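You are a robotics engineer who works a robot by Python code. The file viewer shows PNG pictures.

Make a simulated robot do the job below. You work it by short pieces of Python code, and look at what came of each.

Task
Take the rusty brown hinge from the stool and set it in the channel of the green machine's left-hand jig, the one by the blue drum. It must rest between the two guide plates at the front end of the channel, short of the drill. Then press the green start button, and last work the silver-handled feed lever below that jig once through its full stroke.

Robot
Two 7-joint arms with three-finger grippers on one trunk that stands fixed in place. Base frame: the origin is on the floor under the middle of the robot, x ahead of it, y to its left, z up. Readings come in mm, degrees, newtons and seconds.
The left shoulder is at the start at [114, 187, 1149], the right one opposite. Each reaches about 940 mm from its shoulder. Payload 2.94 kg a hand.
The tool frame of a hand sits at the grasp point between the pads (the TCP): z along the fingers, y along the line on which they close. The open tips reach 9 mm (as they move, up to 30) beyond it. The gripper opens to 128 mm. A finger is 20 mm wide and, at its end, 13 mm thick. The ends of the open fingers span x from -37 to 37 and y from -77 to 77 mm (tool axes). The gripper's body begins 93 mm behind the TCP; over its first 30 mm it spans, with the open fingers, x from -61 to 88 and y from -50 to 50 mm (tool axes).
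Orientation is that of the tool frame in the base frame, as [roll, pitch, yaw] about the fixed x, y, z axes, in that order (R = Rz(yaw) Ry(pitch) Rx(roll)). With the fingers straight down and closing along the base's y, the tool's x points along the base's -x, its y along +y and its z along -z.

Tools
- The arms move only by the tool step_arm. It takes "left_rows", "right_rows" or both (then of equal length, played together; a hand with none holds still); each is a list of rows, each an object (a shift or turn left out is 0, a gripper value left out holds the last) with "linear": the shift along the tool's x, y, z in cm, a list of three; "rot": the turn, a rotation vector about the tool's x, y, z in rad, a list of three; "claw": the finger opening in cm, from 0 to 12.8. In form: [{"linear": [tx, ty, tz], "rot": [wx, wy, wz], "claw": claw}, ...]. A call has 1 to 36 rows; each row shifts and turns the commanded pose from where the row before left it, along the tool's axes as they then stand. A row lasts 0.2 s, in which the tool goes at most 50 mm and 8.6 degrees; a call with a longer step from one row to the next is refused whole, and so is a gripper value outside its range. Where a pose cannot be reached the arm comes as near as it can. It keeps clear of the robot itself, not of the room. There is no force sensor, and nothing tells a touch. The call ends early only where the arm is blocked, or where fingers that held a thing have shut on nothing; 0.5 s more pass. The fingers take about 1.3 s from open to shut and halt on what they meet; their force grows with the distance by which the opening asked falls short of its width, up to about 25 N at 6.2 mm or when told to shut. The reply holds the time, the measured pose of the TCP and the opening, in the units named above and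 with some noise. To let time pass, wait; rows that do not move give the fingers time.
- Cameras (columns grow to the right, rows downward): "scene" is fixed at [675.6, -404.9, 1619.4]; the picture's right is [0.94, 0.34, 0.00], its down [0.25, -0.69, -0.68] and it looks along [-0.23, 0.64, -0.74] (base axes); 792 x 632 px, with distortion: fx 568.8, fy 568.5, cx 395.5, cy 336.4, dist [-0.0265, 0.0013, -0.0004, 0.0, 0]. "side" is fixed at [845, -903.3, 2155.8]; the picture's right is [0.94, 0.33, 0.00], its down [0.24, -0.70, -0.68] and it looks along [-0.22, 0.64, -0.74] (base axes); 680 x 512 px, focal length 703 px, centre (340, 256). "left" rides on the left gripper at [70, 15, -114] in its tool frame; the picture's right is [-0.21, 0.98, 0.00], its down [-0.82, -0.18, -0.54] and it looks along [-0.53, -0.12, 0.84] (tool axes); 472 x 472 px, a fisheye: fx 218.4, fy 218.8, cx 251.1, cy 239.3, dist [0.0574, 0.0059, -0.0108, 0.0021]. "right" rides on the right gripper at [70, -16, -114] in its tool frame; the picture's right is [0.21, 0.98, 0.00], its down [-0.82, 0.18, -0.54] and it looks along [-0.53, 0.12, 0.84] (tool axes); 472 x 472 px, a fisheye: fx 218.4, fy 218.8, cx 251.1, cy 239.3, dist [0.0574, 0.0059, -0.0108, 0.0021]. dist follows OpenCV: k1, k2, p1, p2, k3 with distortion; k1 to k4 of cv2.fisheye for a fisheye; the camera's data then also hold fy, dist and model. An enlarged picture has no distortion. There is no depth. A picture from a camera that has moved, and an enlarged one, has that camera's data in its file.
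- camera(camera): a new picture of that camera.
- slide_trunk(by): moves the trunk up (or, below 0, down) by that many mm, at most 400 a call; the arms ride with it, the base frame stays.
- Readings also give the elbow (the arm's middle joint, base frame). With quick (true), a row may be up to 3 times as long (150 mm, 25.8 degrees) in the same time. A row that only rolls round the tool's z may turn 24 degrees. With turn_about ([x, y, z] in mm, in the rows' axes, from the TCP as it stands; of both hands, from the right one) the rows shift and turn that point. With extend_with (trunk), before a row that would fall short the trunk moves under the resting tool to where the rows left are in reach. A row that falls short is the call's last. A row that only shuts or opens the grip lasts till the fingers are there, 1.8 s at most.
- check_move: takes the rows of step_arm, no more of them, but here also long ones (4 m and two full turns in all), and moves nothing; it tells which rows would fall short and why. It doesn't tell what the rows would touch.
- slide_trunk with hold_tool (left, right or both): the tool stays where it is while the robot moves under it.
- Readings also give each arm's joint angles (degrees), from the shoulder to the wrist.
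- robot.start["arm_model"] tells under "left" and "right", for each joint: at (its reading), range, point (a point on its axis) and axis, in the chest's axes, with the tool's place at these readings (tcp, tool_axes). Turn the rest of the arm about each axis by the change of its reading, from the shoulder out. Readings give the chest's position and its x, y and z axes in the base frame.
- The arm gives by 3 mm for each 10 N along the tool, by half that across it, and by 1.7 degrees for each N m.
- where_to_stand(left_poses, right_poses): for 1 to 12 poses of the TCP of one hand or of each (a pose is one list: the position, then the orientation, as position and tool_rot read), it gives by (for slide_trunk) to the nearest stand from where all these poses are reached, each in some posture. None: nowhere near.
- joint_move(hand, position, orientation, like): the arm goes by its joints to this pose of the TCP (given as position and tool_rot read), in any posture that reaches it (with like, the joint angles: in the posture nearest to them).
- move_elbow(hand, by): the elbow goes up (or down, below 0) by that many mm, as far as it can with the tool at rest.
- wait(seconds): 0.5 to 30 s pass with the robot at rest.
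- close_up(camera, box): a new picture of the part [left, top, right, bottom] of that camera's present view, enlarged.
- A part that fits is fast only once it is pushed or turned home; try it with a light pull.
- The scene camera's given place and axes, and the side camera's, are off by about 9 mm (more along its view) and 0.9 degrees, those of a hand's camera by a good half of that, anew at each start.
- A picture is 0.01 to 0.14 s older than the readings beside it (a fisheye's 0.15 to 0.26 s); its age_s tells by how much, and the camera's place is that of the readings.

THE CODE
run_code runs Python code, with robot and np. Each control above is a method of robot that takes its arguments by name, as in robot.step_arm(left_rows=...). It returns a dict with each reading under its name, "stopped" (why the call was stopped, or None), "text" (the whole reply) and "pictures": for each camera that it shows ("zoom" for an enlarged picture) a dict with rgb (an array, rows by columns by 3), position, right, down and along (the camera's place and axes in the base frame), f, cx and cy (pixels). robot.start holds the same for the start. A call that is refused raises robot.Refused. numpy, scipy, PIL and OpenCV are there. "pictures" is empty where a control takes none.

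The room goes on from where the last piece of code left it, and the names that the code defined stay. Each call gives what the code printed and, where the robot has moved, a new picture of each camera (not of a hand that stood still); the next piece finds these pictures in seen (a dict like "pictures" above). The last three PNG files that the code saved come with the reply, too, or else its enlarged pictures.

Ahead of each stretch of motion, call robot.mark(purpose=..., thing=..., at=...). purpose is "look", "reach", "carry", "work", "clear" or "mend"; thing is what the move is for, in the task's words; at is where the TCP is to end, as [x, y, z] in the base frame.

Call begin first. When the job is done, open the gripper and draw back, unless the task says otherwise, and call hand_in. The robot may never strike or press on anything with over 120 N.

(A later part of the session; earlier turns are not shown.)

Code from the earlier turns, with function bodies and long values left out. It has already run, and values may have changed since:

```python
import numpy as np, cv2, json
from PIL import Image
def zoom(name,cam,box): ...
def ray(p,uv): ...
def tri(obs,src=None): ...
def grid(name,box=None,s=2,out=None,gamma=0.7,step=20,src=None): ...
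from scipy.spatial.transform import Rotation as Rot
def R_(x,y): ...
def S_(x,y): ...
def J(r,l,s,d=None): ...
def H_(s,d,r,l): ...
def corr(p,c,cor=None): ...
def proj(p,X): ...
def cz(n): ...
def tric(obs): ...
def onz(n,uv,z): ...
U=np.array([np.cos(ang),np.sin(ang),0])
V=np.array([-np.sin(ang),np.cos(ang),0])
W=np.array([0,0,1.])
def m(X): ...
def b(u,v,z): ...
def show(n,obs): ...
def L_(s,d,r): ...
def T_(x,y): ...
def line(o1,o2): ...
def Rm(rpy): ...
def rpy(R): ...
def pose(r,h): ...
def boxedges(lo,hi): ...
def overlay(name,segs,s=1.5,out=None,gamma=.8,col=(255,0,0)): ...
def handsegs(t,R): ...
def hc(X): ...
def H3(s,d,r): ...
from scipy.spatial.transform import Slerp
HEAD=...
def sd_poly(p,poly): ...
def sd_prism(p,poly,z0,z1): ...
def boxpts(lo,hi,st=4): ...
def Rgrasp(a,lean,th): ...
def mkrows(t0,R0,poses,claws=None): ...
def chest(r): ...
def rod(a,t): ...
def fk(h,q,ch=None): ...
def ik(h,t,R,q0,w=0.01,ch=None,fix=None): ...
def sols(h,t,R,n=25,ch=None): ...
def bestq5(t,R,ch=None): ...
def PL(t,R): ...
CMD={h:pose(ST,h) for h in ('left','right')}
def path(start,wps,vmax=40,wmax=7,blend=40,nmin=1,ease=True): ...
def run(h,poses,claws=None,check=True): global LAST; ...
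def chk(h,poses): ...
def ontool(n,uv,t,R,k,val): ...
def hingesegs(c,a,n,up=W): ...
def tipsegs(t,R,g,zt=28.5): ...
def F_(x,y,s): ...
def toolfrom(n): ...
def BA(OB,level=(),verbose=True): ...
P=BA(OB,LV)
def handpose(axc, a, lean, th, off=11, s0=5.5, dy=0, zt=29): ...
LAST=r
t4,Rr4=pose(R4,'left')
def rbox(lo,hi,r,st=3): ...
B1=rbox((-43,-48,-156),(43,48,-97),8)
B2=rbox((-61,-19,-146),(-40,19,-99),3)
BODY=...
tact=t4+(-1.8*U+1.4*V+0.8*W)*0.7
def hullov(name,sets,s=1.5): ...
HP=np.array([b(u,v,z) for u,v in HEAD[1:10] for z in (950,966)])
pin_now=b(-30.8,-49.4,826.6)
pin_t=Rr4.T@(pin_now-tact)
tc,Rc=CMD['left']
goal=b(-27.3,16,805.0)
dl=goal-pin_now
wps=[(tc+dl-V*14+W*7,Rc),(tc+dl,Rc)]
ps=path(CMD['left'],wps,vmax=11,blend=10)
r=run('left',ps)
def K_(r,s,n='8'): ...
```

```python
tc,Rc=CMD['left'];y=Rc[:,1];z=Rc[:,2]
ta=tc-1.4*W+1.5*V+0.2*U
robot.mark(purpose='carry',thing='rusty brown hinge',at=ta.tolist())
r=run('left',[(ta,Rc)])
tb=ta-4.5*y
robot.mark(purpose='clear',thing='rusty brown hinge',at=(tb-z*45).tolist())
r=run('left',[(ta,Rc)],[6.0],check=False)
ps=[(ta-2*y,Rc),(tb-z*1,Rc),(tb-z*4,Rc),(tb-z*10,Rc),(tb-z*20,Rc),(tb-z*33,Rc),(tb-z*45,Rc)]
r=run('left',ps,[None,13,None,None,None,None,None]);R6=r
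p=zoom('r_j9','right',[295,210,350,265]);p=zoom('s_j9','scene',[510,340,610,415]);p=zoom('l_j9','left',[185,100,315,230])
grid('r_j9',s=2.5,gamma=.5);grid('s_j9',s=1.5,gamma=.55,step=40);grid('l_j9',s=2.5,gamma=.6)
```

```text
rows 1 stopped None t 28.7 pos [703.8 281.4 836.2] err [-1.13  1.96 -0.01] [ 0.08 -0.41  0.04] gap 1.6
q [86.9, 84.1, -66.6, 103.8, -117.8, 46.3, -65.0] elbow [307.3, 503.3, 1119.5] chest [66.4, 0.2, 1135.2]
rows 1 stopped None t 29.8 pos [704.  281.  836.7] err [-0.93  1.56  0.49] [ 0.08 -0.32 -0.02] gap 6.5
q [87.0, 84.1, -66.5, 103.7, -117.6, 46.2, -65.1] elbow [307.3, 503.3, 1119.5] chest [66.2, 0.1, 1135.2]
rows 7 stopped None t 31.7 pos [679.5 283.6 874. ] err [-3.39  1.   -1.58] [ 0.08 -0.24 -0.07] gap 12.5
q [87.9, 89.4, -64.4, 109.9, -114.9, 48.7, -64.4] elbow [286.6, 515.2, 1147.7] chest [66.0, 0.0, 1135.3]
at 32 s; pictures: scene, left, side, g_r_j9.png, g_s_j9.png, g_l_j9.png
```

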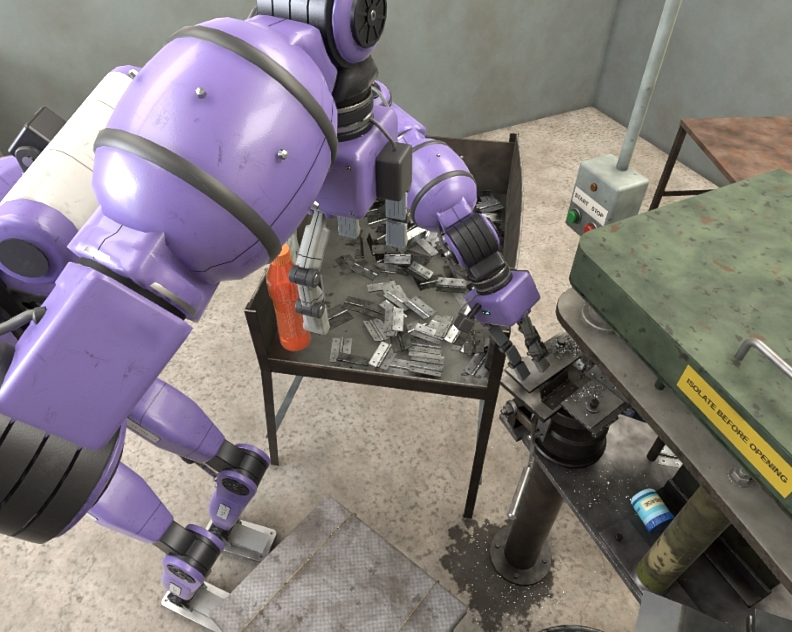

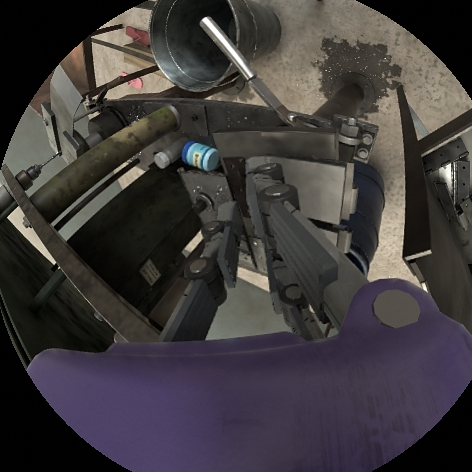

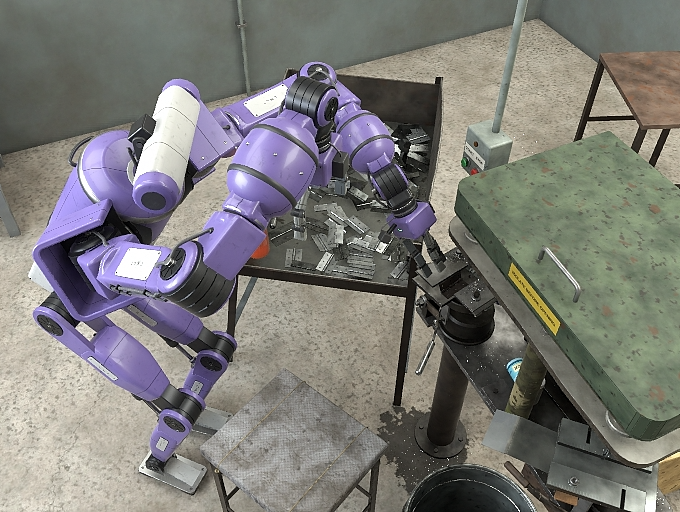

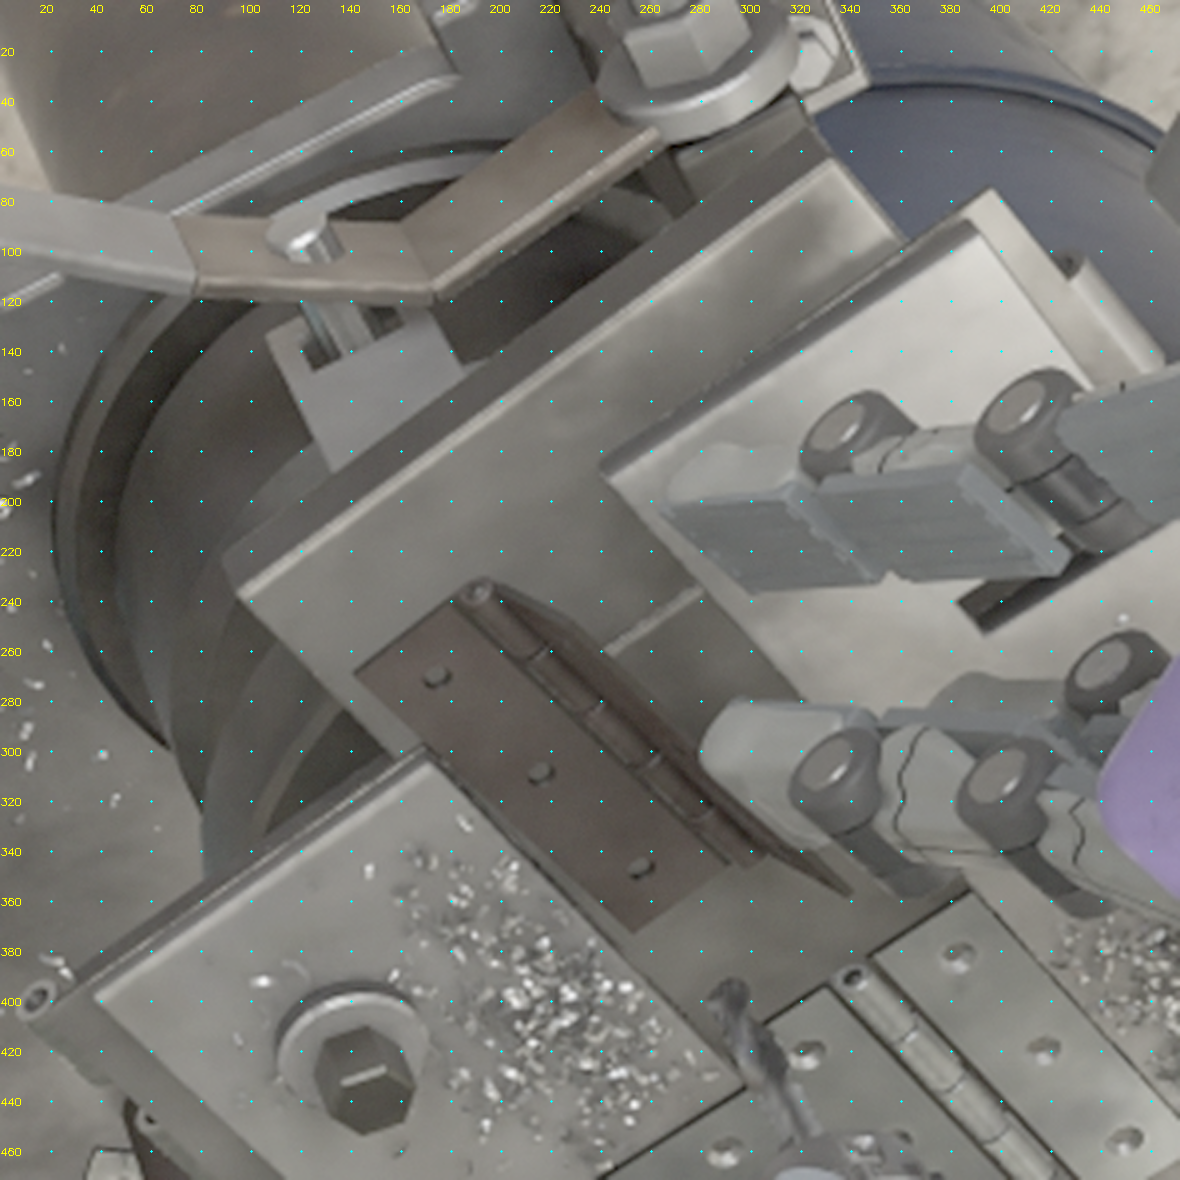

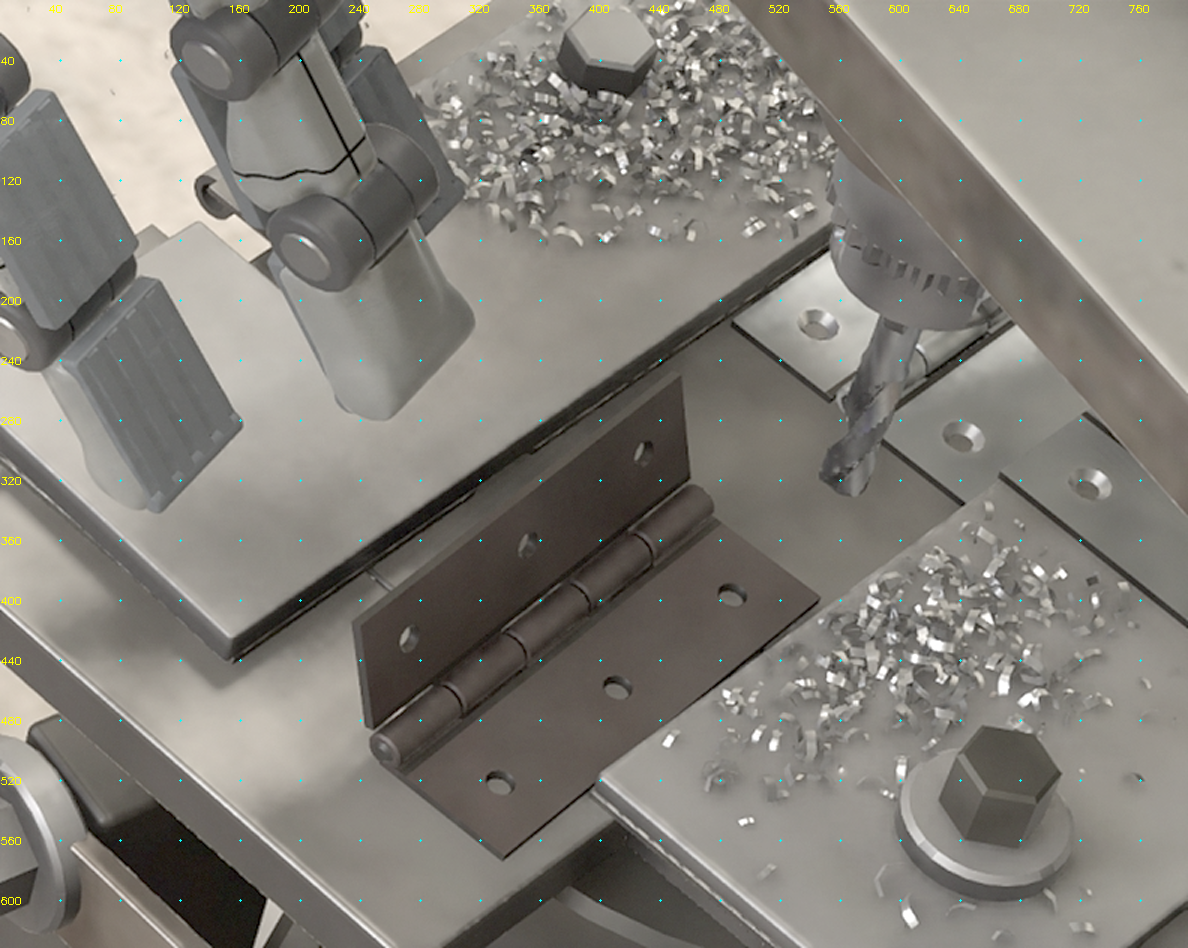

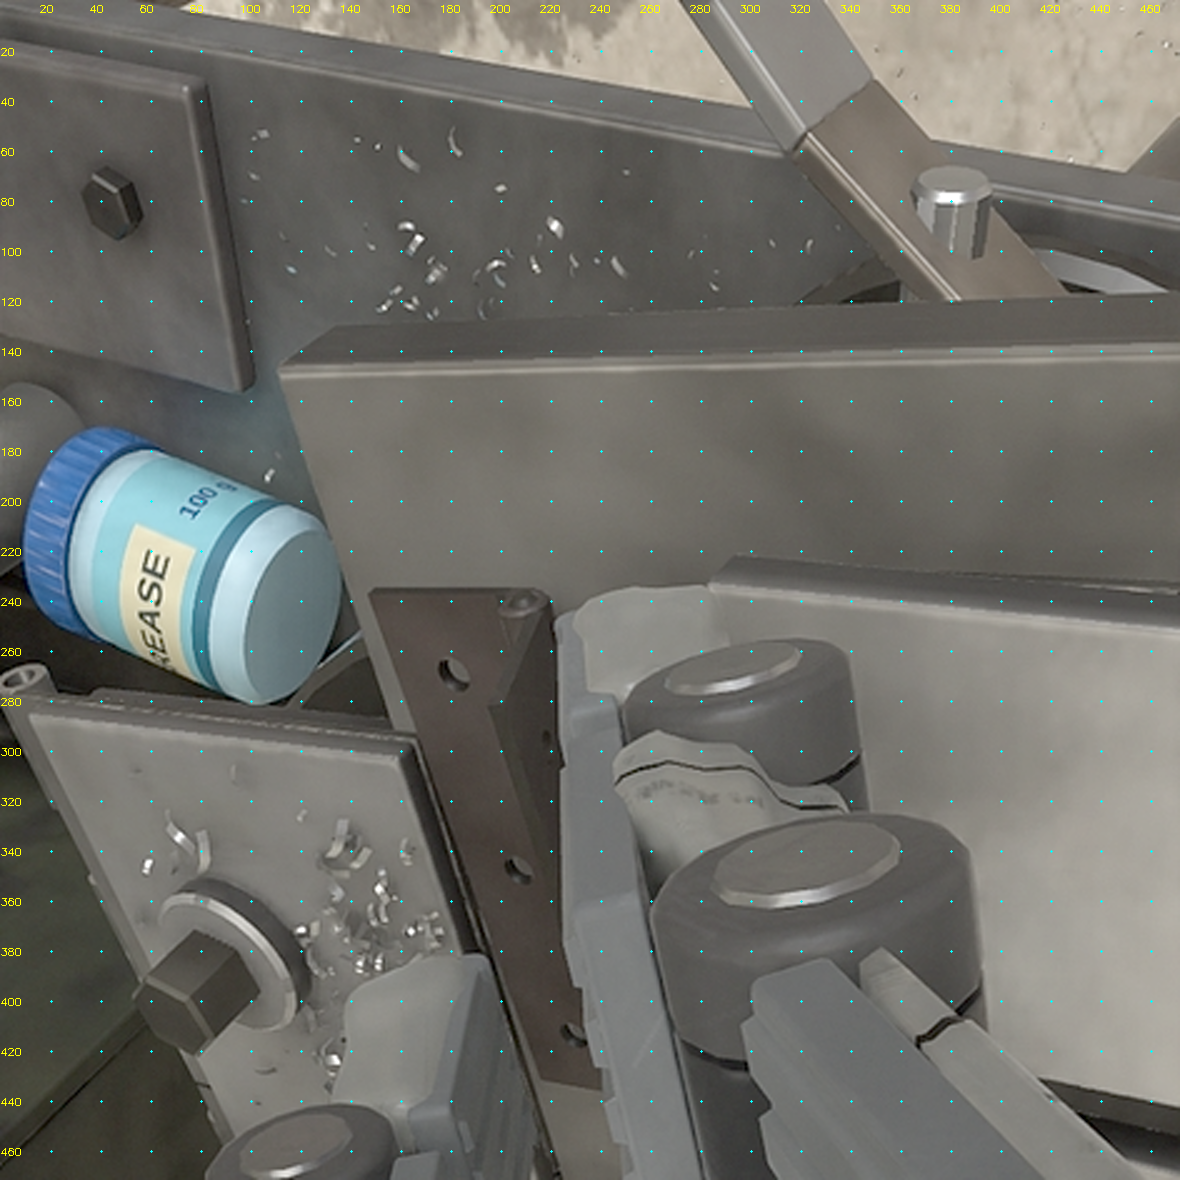

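```python
show('h1',K_((437,677),(501,783),'9'));show('h2',K_((540,772),(617,688),'9'));show('h3',K_((641,867),(732,595),'9'));show('hf2',K_((634,934),(820,597),'9'))
red=show('red',{'s_btn':(264,491),'d_btn':(262,396),'l_btn':(177,189)})
ltl=onz('s_btn',(199,239),P['lab_tr'][2]);lbl=onz('s_btn',(179,321),P['lab_br'][2]);print(ltl,lbl,onz('d_btn',(211,181),P['lab_tr'][2]),P['lab_tr'],P['lab_br'])
e=(ltl+lbl-P['lab_tr']-P['lab_br'])/2;e[2]=0;print(np.linalg.norm(e));e/=np.linalg.norm(e);BN=np.array([e[1],-e[0],0]);print(np.degrees(np.arctan2(BN[1],BN[0])))
RB=np.array([BN,e,W]).T;B0=(ltl+lbl+P['lab_tr']+P['lab_br'])/4
print('red',RB.T@(red-B0))
for n,uv in [('s_btn',(172,417)),('d_btn',(194,325))]:
    g=onz(n,uv,red[2]);print('green',g,RB.T@(g-B0),ontool(n,uv,B0,RB,0,(RB.T@(red-B0))[0]))
for nm,uv in [('box tl',(227,100)),('box tr',(445,262)),('box bl',(139,450)),('ring c',(201,409))]: print(nm,ontool('s_btn',uv,B0,RB,0,0))
p=zoom('s_btn2','scene',[560,190,610,235]);p=zoom('r_btn2','right',[385,265,435,315]);print(B0)
```

```text
h1 [732.71 250.74 799.86] [ -9.76  -9.57 799.86] [0.2, 0.2]
h2 [746.53 274.2  799.86] [-10.95  17.63 799.86] [0.2, 0.2]
h3 [760.62 297.79 800.03] [-11.98  45.09 800.03] [0.1, 0.1]
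hf2 [773.44 301.86 800.27] [ -3.44  55.49 800.27] [0.1, 0.1]
red [ 717.47  467.15 1020.43] [-140.41  163.63 1020.43] [0.2, 0.2, 0.1]
[ 680.25  520.93 1068.41] [ 680.64  520.25 1039.43] [ 679.9   521.43 1068.41] [ 739.95  461.9  1068.41] [ 740.    461.47 1039.43]
83.74979699648725
45.304732667354905
red [-11.94 -22.03 -33.5 ]
green [ 685.77  496.48 1020.43] [-13.39  21.13 -33.5 ] [-11.94  22.53 -34.84]
green [ 685.44  498.26 1020.43] [-12.35  22.61 -33.5 ] [-11.94  23.13 -34.03]
box tl [ 0.   45.35 60.13]
box tr [  0.   -50.4   59.85]
box bl [  0.    44.33 -65.43]
ring c [  0.    22.99 -35.89]
[ 710.21  491.14 1053.92]
at 32 s; pictures: s_btn2.png, r_btn2.png
```

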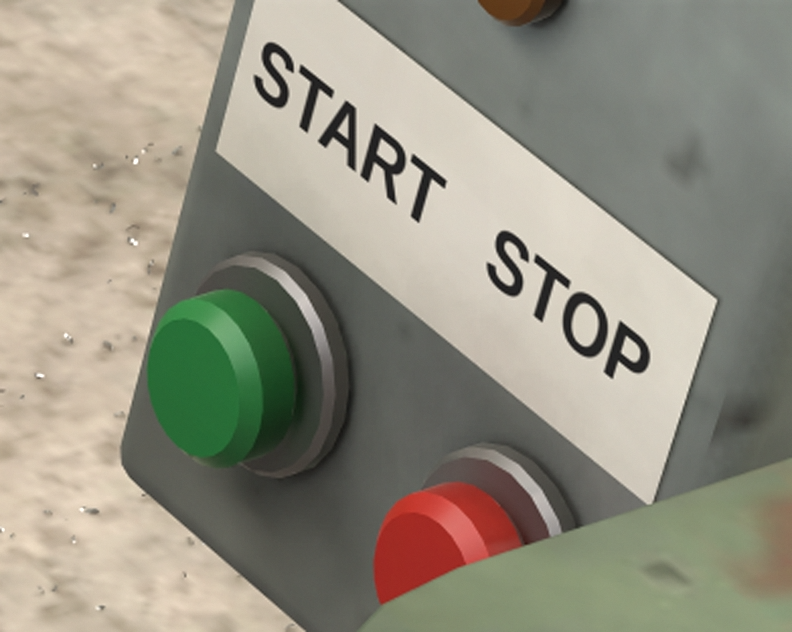

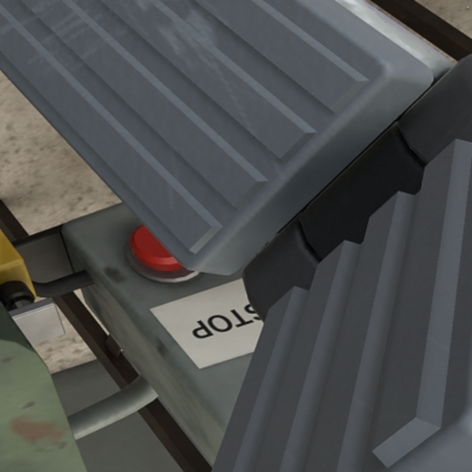

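```python
GB=B0+RB@np.array([-12,22.7,-34.2]);print(GB,ontool('s_btn2',(193,388),B0,RB,0,-12))
def Rhp(head,pitch,roll=0):
    h,p=np.radians([head,pitch]);z=np.array([np.cos(h)*np.cos(p),np.sin(h)*np.cos(p),-np.sin(p)]);y=np.array([-np.sin(h),np.cos(h),0])
    return np.array([np.cross(y,z),y,z]).T@Rot.from_euler('z',roll,degrees=True).as_matrix()
def FING(g): return np.vstack([boxpts((-12,-g/2-20,-95),(12,-g/2,0)),boxpts((-10,-g/2-13,0),(10,-g/2,29))]+[boxpts((x-12,g/2,-95),(x+12,g/2+20,0)) for x in (-27,27)]+[boxpts((x-10,g/2,0),(x+10,g/2+13,29)) for x in (-27,27)])
off=np.array([-1.8,1.6,-0.3])  # actual minus my commanded
tc,Rc=CMD['left'];CMD['left']=(tc+off,Rc)
Rb=Rhp(32,32);cp=np.array([-35.5,8,28.])
tb=GB-Rb@cp;preb=tb-BN*28
sl=Slerp([0,1],Rot.from_matrix([Rc,Rb]))
psb=path(CMD['left'],[(np.array([612,335,935.]),sl(.45).as_matrix()),(preb-BN*25,Rb),(preb,Rb)],vmax=30,wmax=7.5,blend=45)
q=np.array(LAST['left_joint angles'])
for t,R in psb:
    q,e=ik('left',t,R,q,0.02);print(t,q.round(),round(e,1),fk('left',q)[2][[3,5]].round().ravel(),sd_prism(m(t+np.vstack([BODY,FING(12)])@R.T),HEAD,949,1103).min().round())
print(chk('left',psb+[(tb+BN*8,Rb)]))
X=(tb+BN*6+FING(0)@Rb.T-B0)@RB;print('nearest to red',np.linalg.norm(X-RB.T@(red-B0),axis=1).min(),'deepest',X[:,0].max())
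```

```text
[ 685.63  498.57 1019.72] [-12.    24.02 -36.39]
[674.94 288.72 880.59] [  88.   91.  -64.  111. -115.   50.  -65.] 0.0 [ 283.  514. 1151.  540.  310. 1076.] 32.0
[662.64 297.77 891.23] [  89.   93.  -64.  115. -118.   53.  -64.] 0.0 [ 274.  518. 1160.  526.  306. 1086.] 39.0
[644.18 311.34 907.18] [  89.   96.  -64.  120. -122.   58.  -64.] 0.0 [ 260.  523. 1173.  503.  301. 1098.] 42.0
[628.32 326.04 923.13] [  90.   98.  -64.  124. -126.   62.  -65.] 0.0 [ 247.  527. 1184.  483.  297. 1109.] 47.0
[618.2  343.28 939.07] [  91.  101.  -64.  127. -129.   65.  -68.] 0.0 [ 236.  530. 1194.  468.  297. 1118.] 48.0
[613.84 363.05 955.01] [  91.  103.  -64.  128. -132.   68.  -71.] 0.0 [ 226.  532. 1201.  459.  300. 1124.] 52.0
[614.33 384.96 970.94] [  91.  104.  -64.  129. -135.   70.  -75.] 0.0 [ 217.  533. 1207.  454.  306. 1128.] 60.0
[616.31 406.99 986.06] [  91.  106.  -65.  129. -139.   71.  -78.] 0.0 [ 209.  534. 1212.  451.  314. 1130.] 69.0
[620.35 428.76 999.41] [  90.  107.  -65.  128. -143.   71.  -82.] 0.0 [ 201.  535. 1217.  451.  325. 1131.] 80.0
[ 627.54  442.72 1004.46] [  90.  108.  -65.  126. -144.   69.  -84.] 0.0 [ 199.  536. 1218.  456.  336. 1131.] 83.0
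[ 634.09  449.33 1004.46] [  90.  108.  -65.  125. -144.   68.  -85.] 0.0 [ 200.  535. 1217.  463.  342. 1131.] 82.0
every row is in reach
nearest to red 37.009535280070885 deepest -3.2505187782010445
at 32 s; pictures: scene, side
```

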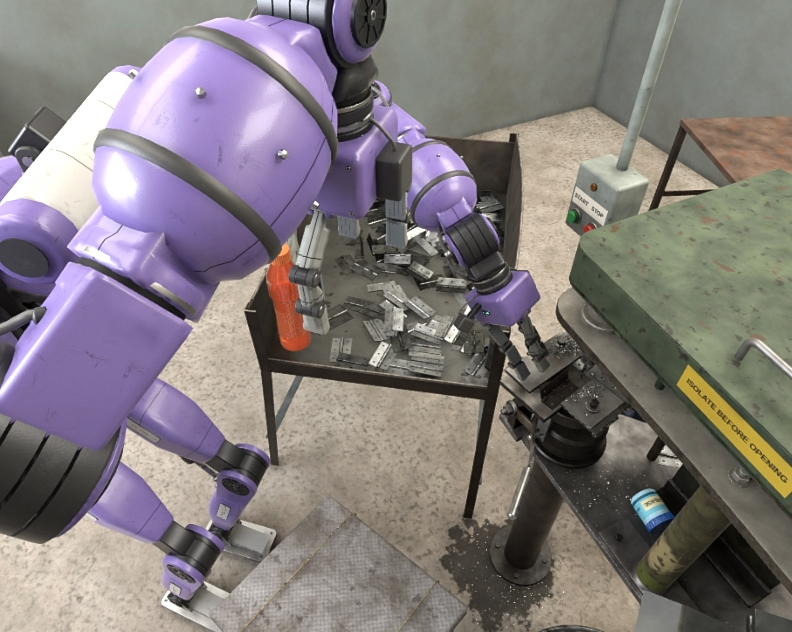

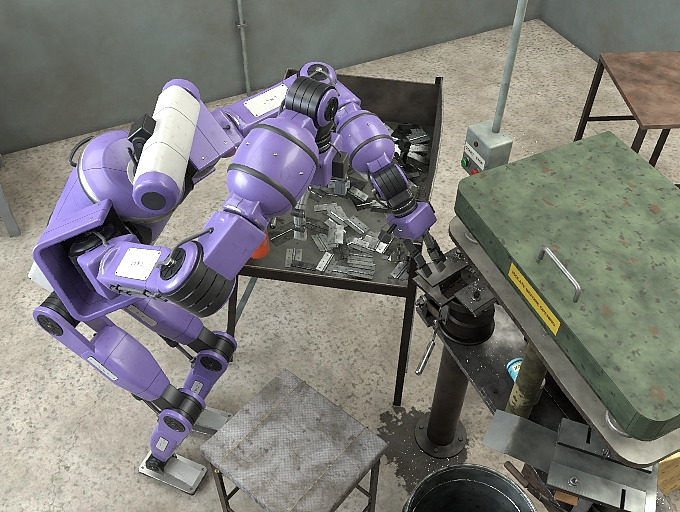

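```python
GB=B0+RB@np.array([-13,22.9,-35.2])
Rb=Rhp(25,32);cp=np.array([-35.5,9,27.5])
tb=GB-Rb@cp;preb=tb-BN*18
sl=Slerp([0,1],Rot.from_matrix([Rc,Rb]))
psb=path(CMD['left'],[(np.array([620,340,925.]),sl(.45).as_matrix()),(preb-BN*22,Rb),(preb,Rb)],vmax=26,wmax=6.5,blend=45)
print([int(sd_prism(m(t+np.vstack([BODY,FING(12)])@R.T),HEAD,949,1103).min()) for t,R in psb],[int((t+np.vstack([BODY,FING(12)])@R.T)[:,2].min()) for t,R in psb])
assert min(sd_prism(m(t+np.vstack([BODY,FING(12)])@R.T),HEAD,949,1103).min() for t,R in psb)>20
robot.mark(purpose='reach',thing='green start button',at=tb.tolist())
cl=[None]*len(psb);cl[2]=0
r=run('left',psb,cl);R7=r
p=zoom('s_b3','scene',[530,165,630,255]);p=zoom('l_b3','left',[170,190,330,350]);p=zoom('d_b3','side',[435,125,505,190])
t7,Rr7=pose(r,'left')
def circ(c,a1,a2,rad,n=16): 
    q=[c+rad*(np.cos(k*2*np.pi/n)*a1+np.sin(k*2*np.pi/n)*a2) for k in range(n+1)];return list(zip(q[:-1],q[1:]))
sg=tipsegs(t7,Rr7,0,29)+circ(GB,RB[:,1],W,9)+circ(red,RB[:,1],W,9)+[(ltl,lbl),(lbl,P['lab_br']),(P['lab_br'],P['lab_tr'])]
overlay('s_b3',sg);overlay('l_b3',sg,s=2.5)
```

```text
[31, 38, 41, 42, 47, 45, 50, 59, 70, 80, 83, 82] [837, 844, 854, 864, 876, 890, 905, 921, 936, 950, 956, 956]
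rows 12 stopped None t 34.5 pos [ 635.9  460.3 1003.4] err [-1.84  1.05  0.21] [-0.1 -0.  -0. ] gap 0.1
q [85.0, 111.8, -63.3, 123.5, -144.4, 56.3, -88.3] elbow [179.3, 538.2, 1232.0] chest [66.2, 0.1, 1135.3]
at 35 s; pictures: scene, left, side, d_b3.png, o_s_b3.png, o_l_b3.png
```

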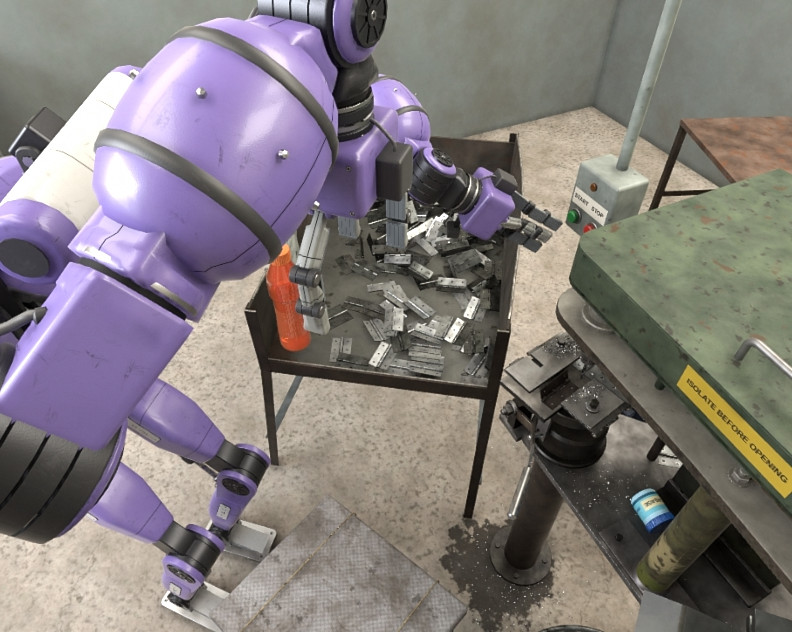

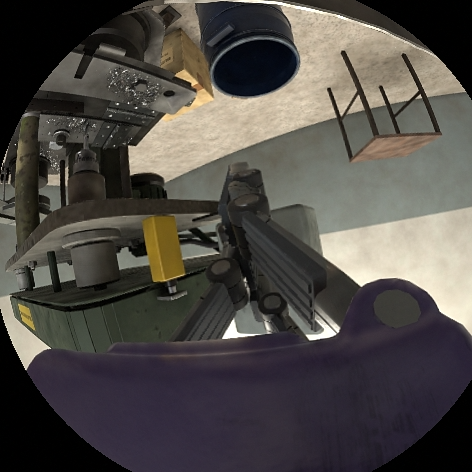

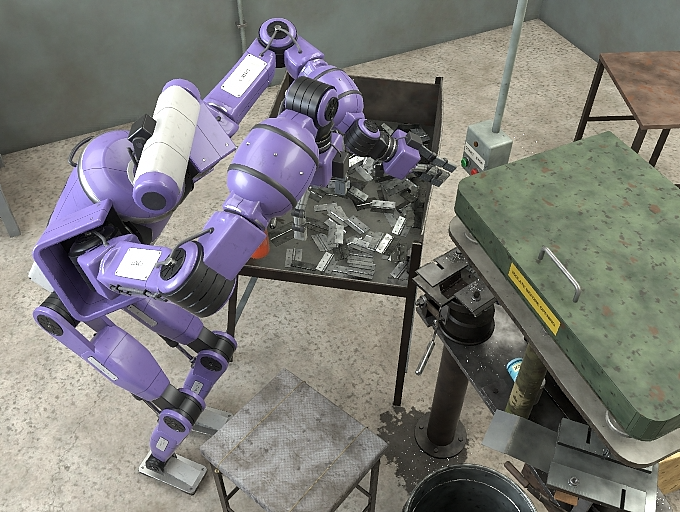

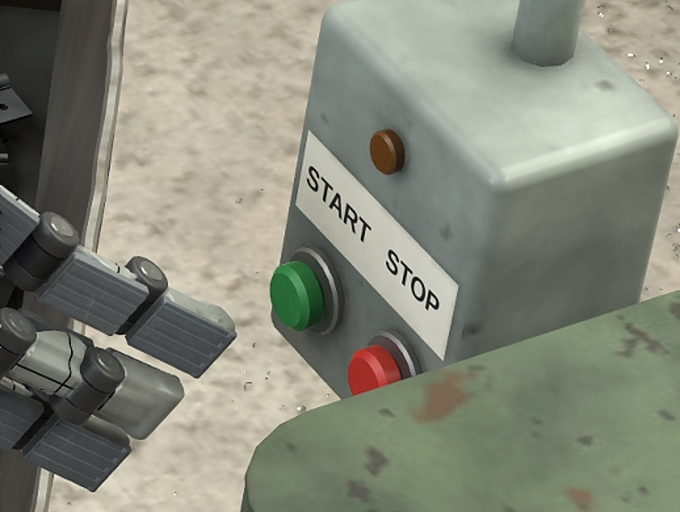

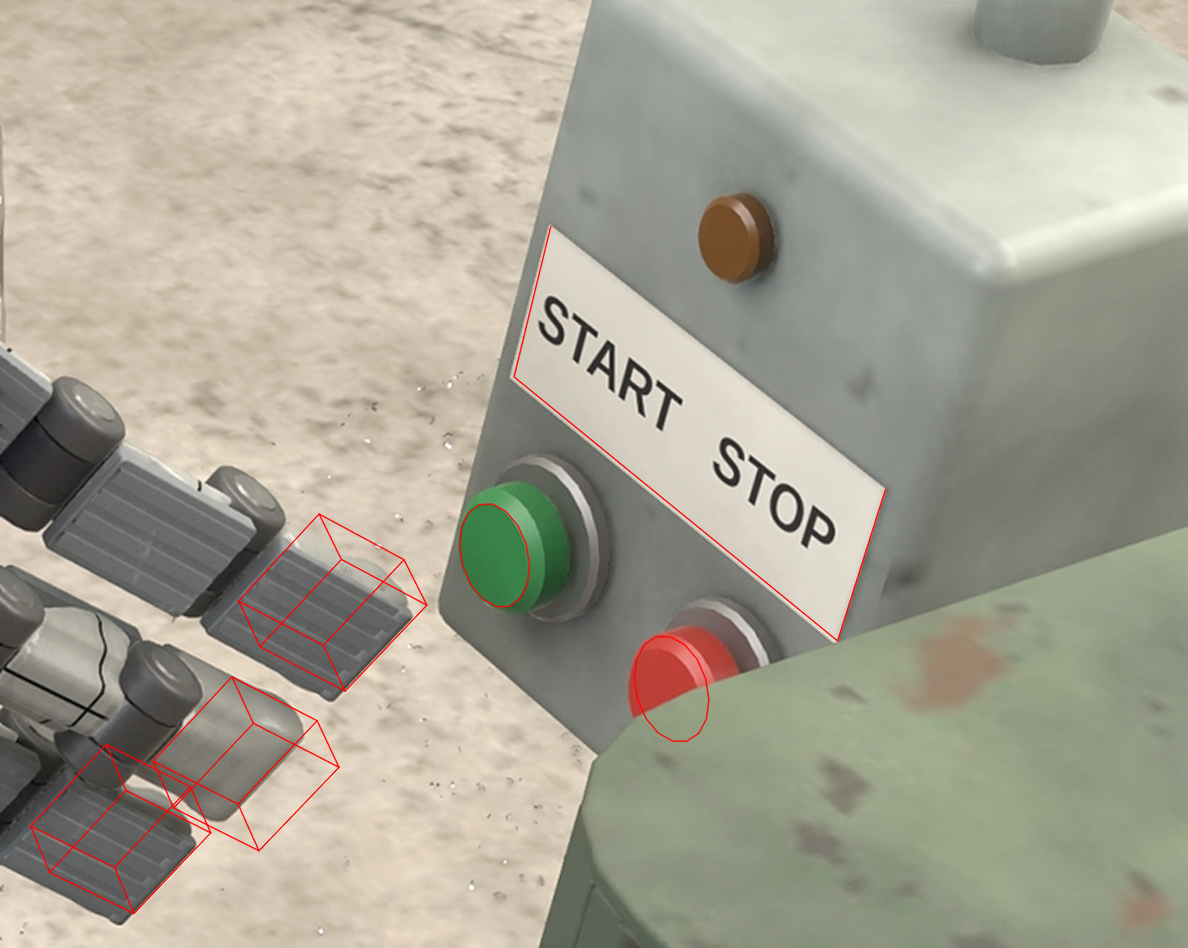

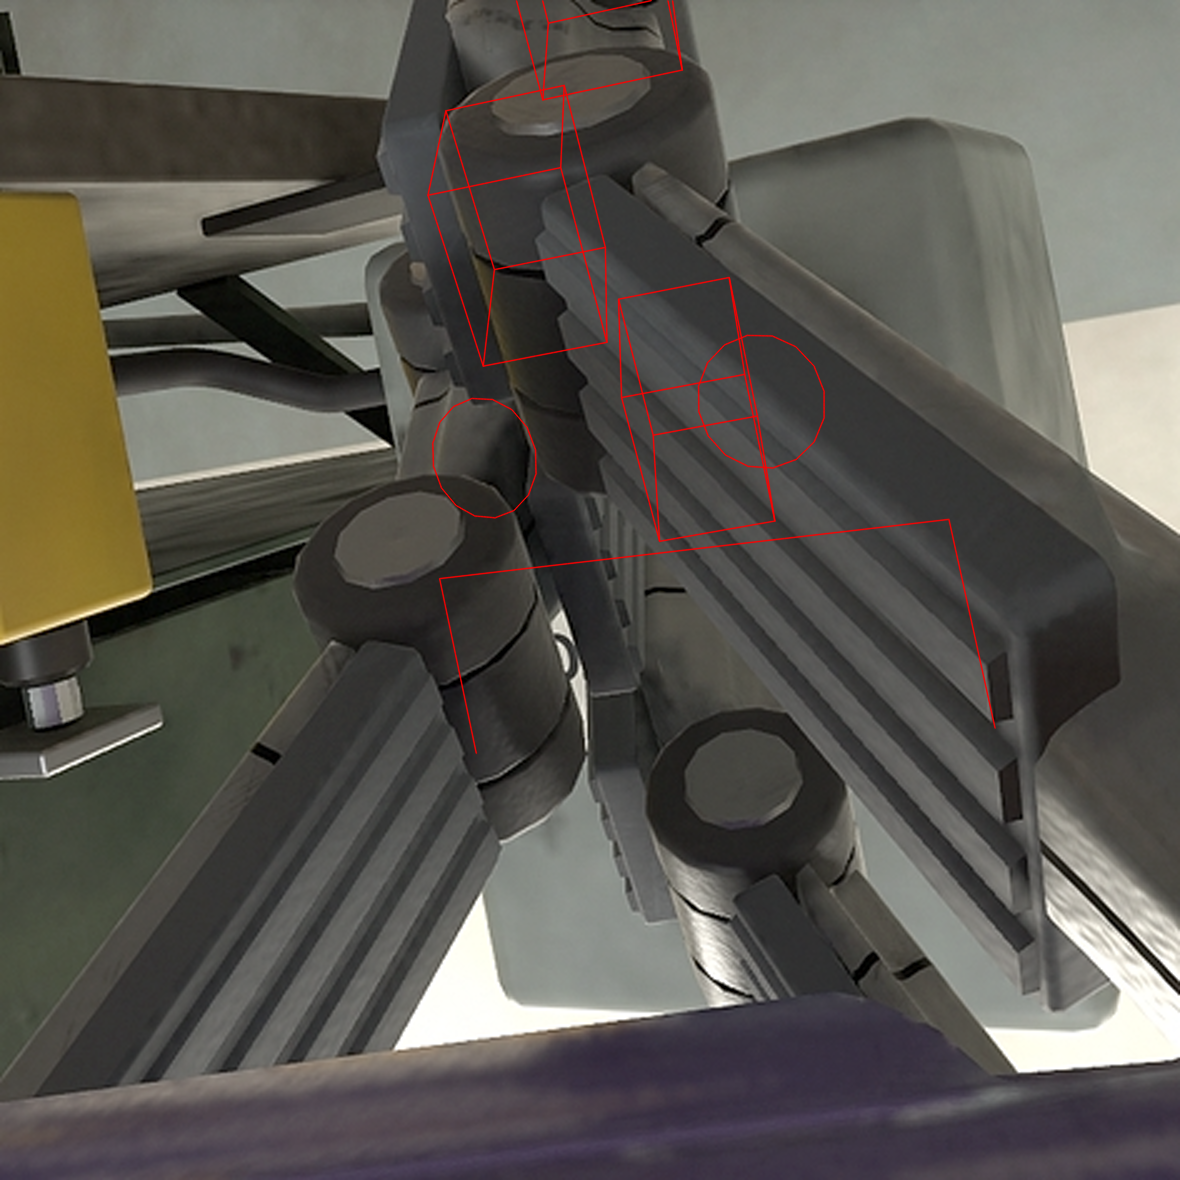

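```python
tc,Rc=CMD['left']
robot.mark(purpose='work',thing='green start button',at=(tc+BN*28).tolist())
r=run('left',[(tc+BN*d,Rc) for d in (6,13,19,23,26,28)]);R8=r
print((pose(r,'left')[0]-t7)@RB)
p=zoom('s_b4','scene',[530,165,630,255]);p=zoom('s_j10','scene',[510,340,610,415])
```

```text
rows 6 stopped None t 36.6 pos [ 655.2  478.1 1004.2] err [-2.24 -1.05  1.01] [-0.1 -0.  -0. ] gap 0.1
q [84.6, 110.5, -63.0, 118.5, -143.2, 53.4, -91.2] elbow [182.9, 535.9, 1226.6] chest [66.1, -0.1, 1135.3]
[26.23 -1.2   0.8 ]
at 37 s; pictures: scene, left, side, s_b4.png, s_j10.png
```

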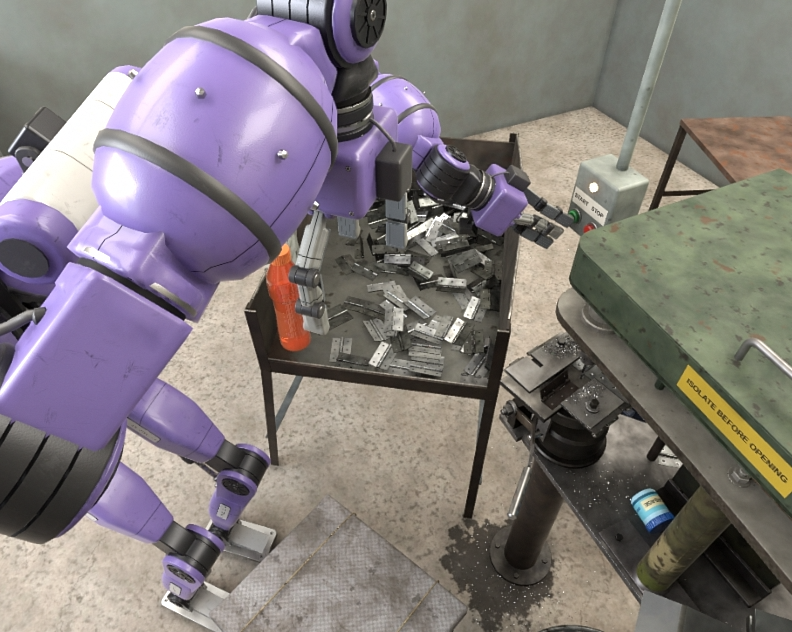

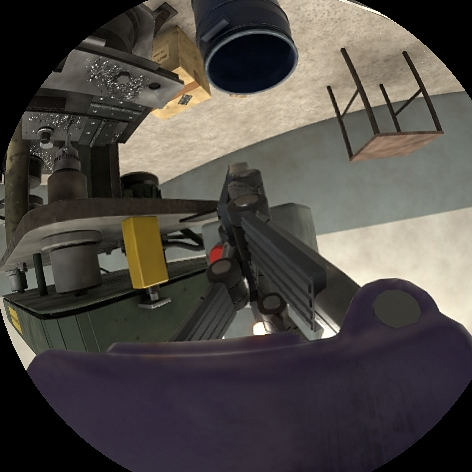

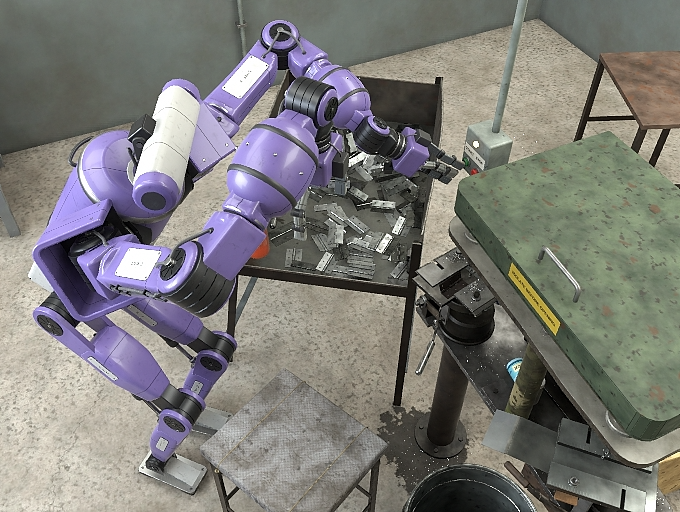

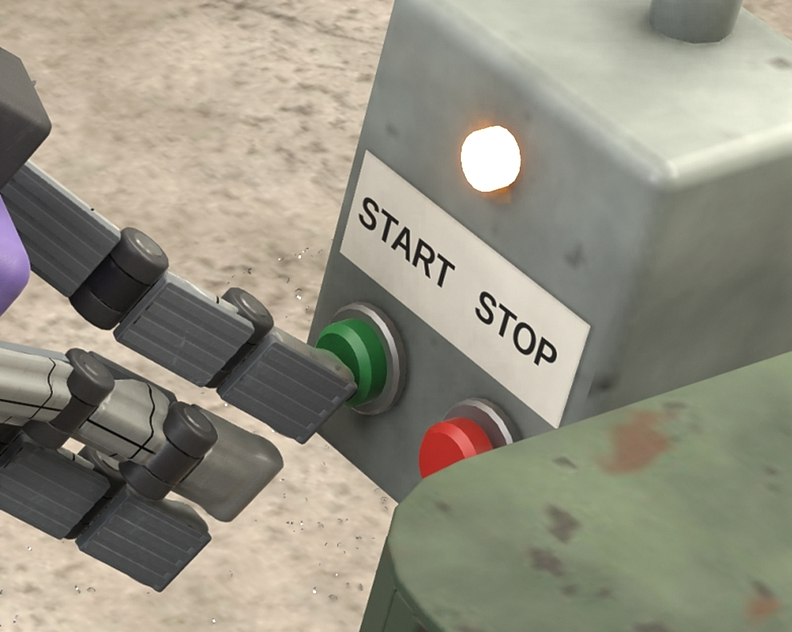

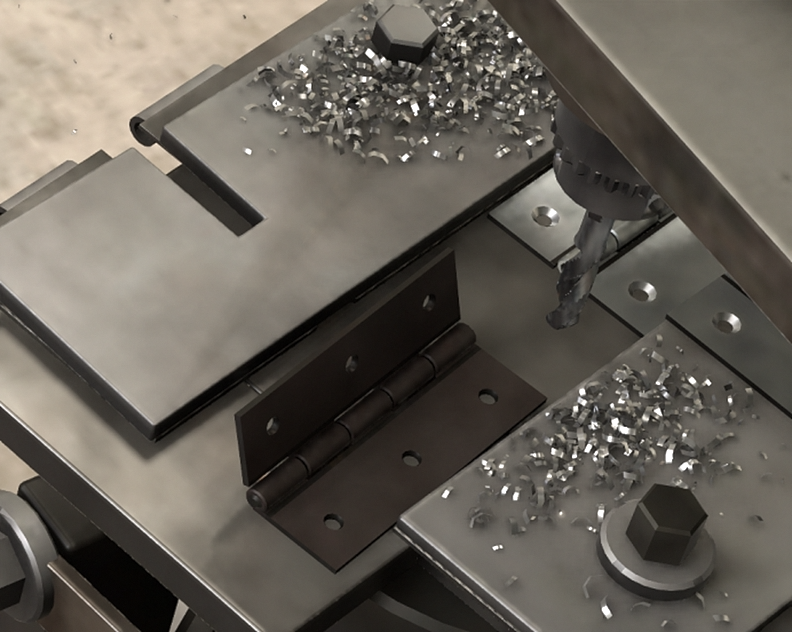

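```python
PIV=show('piv',L_((202,262),(160,272),(860,372)));PIN=show('pin',L_((522,562),(430,532),(502,640)))
H0=show('h0',{'s_lever':(338,355),'l_lever':(186,214),'r_jig':(116,183)});H1=P['lev_end'];print(H1,m(H1))
grid('l_lev7',s=2.5)
hd=(H1-H0);hd[2]=0;print(np.linalg.norm(hd));hd/=np.linalg.norm(hd)
for pitch in (30,40,50,60,70):
    Rl,_=Rgrasp(-hd,90-pitch,0);tl=(H0+H1)/2-Rl[:,2]*5
    sl=Slerp([0,1],Rot.from_matrix([Rb,Rl]))
    wp=[(preb-BN*20,Rb),(np.array([600,300,915.]),sl(.5).as_matrix()),(np.array([630,140,810.]),Rl),(tl-Rl[:,2]*60,Rl),(tl,Rl),(tl+W*35,Rot.from_rotvec(-V*.25).as_matrix()@Rl)]
    q=np.array(LAST['left_joint angles']);o=[]
    for t,R in wp:
        q,e=ik('left',t,R,q,0.02);o.append((int(q[3]),int(q[4]),int(q[5]),round(float(e))))
    print(pitch,o,chk('left',wp))
```

```text
piv [649.24 289.22 684.43] [-100.72  -22.75  684.43] [0.4, 0.3, 0.2]
pin [711.24 247.56 684.57] [-26.03 -23.93 684.57] [0.1, 0.1, 0.1]
h0 [720.78 179.92 684.67] [ 18.8  -75.46 684.67] [1.2, 0.8, 1.8]
[712.28  76.71 685.53] [  67.89 -166.65  685.53]
103.56406406004037
30 [(127, -145, 58, 0), (136, -156, 64, 0), (124, -163, 66, 47), (107, -163, 48, 28), (94, -163, 42, 24), (97, -153, 37, 0)] left hand would fall short: row 3, 4, 5, 6 (row 3: joint 5 at its end (1 is at the shoulder); short by 118.0 mm and 24.0 degrees; another posture of the arm reaches the last pose; with extend_with the robot looks for a place from which the rows are in reach)
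40 [(127, -145, 58, 0), (135, -147, 68, 0), (125, -163, 69, 2), (109, -163, 59, 22), (96, -163, 51, 22), (100, -163, 48, 12)] left hand would fall short: row 3, 4, 5, 6 (row 3: joint 5 at its end (1 is at the shoulder); short by 5.0 mm and 1.0 degrees; another posture of the arm reaches the last pose; with extend_with the robot looks for a place from which the rows are in reach)
50 [(127, -145, 58, 0), (133, -139, 72, 0), (122, -148, 72, 0), (107, -154, 63, 0), (94, -155, 56, 0), (100, -163, 52, 15)] left hand would fall short: row 6 (row 6: joint 5 at its end (1 is at the shoulder); short by 15.0 mm and 6.0 degrees; another posture of the arm reaches the last pose; with extend_with the robot looks for a place from which the rows are in reach)
60 [(127, -145, 58, 0), (130, -133, 76, 0), (117, -133, 74, 0), (101, -137, 66, 0), (90, -139, 60, 0), (99, -153, 52, 0)] every row is in reach
70 [(127, -145, 58, 0), (128, -127, 81, 0), (111, -120, 78, 0), (92, -123, 71, 0), (82, -126, 65, 0), (94, -136, 55, 0)] every row is in reach
at 40 s; pictures: scene, side, g_l_lev7.png
```

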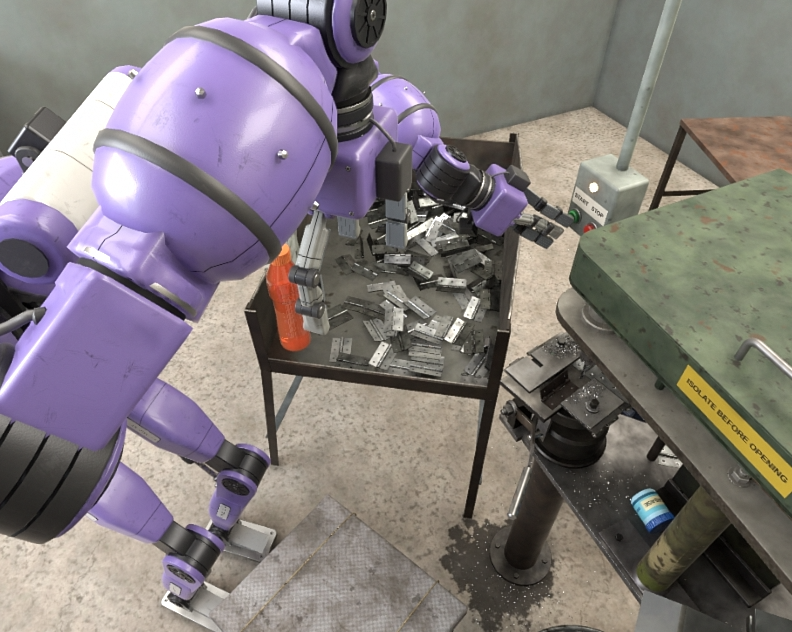

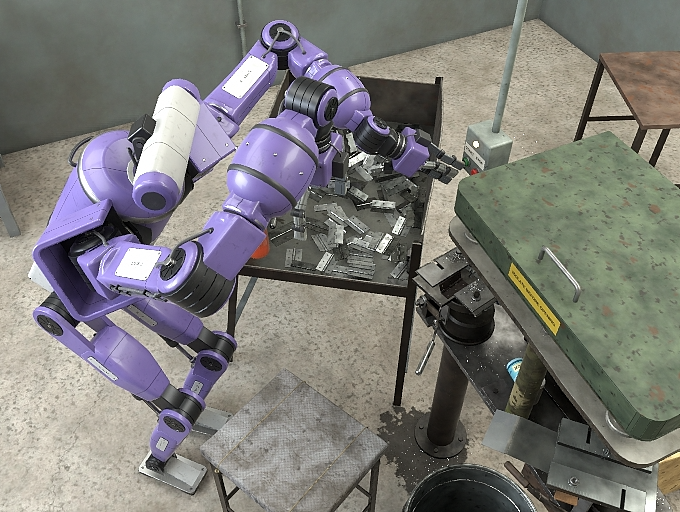

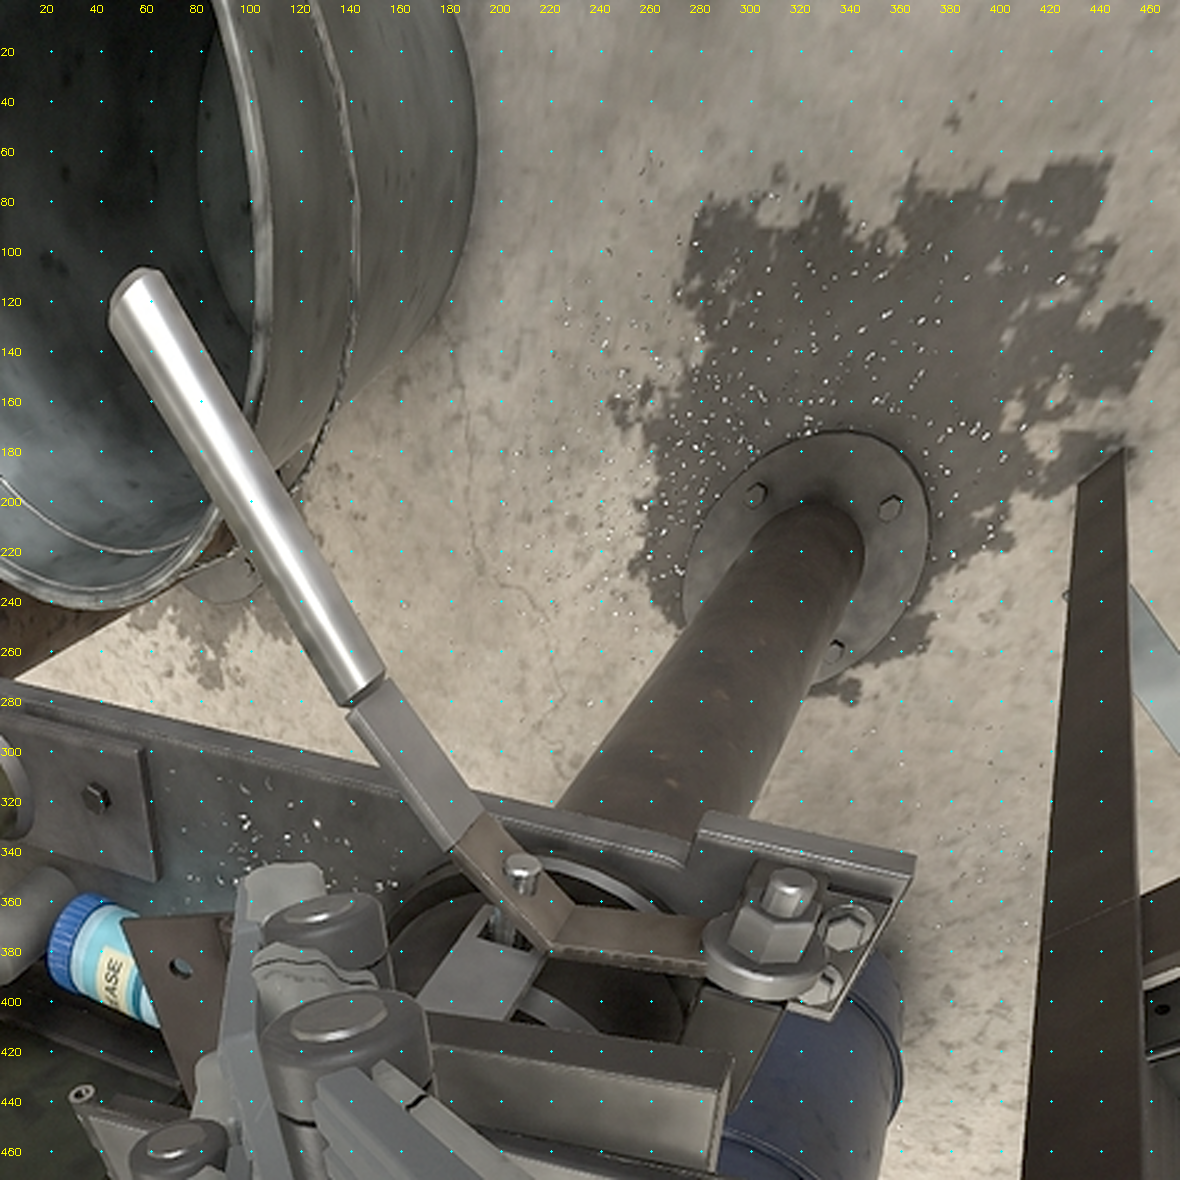

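```python
Rl,_=Rgrasp(-hd,30,0);HC=H1-hd*47;HC[2]=684.7
tl=HC-Rl[:,2]*10
tc,Rc=CMD['left'];CMD['left']=(tc+np.array([-1.5,.6,0]),Rc);tc=CMD['left'][0]
sl=Slerp([0,1],Rot.from_matrix([Rb,Rl]))
wp=[(tc-BN*45,Rb),(np.array([625,330,920.]),sl(.5).as_matrix()),(np.array([632,165,875.]),sl(.85).as_matrix()),(tl-Rl[:,2]*105,Rl),(tl-Rl[:,2]*50,Rl)]
ps=path(CMD['left'],wp,vmax=28,wmax=6.5,blend=45)
APR=np.array([(-125,-45),(75,-45),(75,200),(-125,200)],float)
HS=np.vstack([BODY,FING(50)])[::9]
res=[]
for t,R in ps:
    X=m(t+HS@R.T);res.append((int(sd_prism(X,HEAD,949,1103).min()),int(sd_prism(X,APR,780,825).min())))
print(res)
assert min(min(x) for x in res)>18
robot.mark(purpose='reach',thing='silver-handled feed lever',at=tl.tolist())
cl=[None]*len(ps);cl[-7]=48
r=run('left',ps,cl);R9=r
p=zoom('s_l1','scene',[440,400,600,530]);p=zoom('l_l1','left',[165,110,335,280])
t9,Rr9=pose(r,'left');sd=np.cross(hd,W)
sg=tipsegs(t9,Rr9,48,27)+circ(H1,sd,W,10)+circ(H0,sd,W,10)+[(H0,H1)]
overlay('s_l1',sg);overlay('l_l1',sg,s=2.5)
```

```text
[(67, 167), (68, 167), (62, 159), (53, 148), (43, 128), (34, 109), (31, 89), (31, 70), (39, 52), (49, 36), (64, 33), (79, 38), (96, 35), (112, 40), (124, 50), (131, 61), (132, 69), (133, 74), (136, 73), (139, 71), (139, 62), (140, 59)]
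rows 22 stopped None t 45.0 pos [688.8 126.1 736.5] err [ 2.56  0.09 -0.16] [ 0.2  -0.1  -0.18] gap 48.1
q [83.9, 58.6, -65.6, 100.0, -137.5, 64.5, -25.1] elbow [383.4, 406.5, 1012.9] chest [66.3, 0.1, 1135.8]
at 45 s; pictures: scene, left, side, l_l1.png, o_s_l1.png, o_l_l1.png
```

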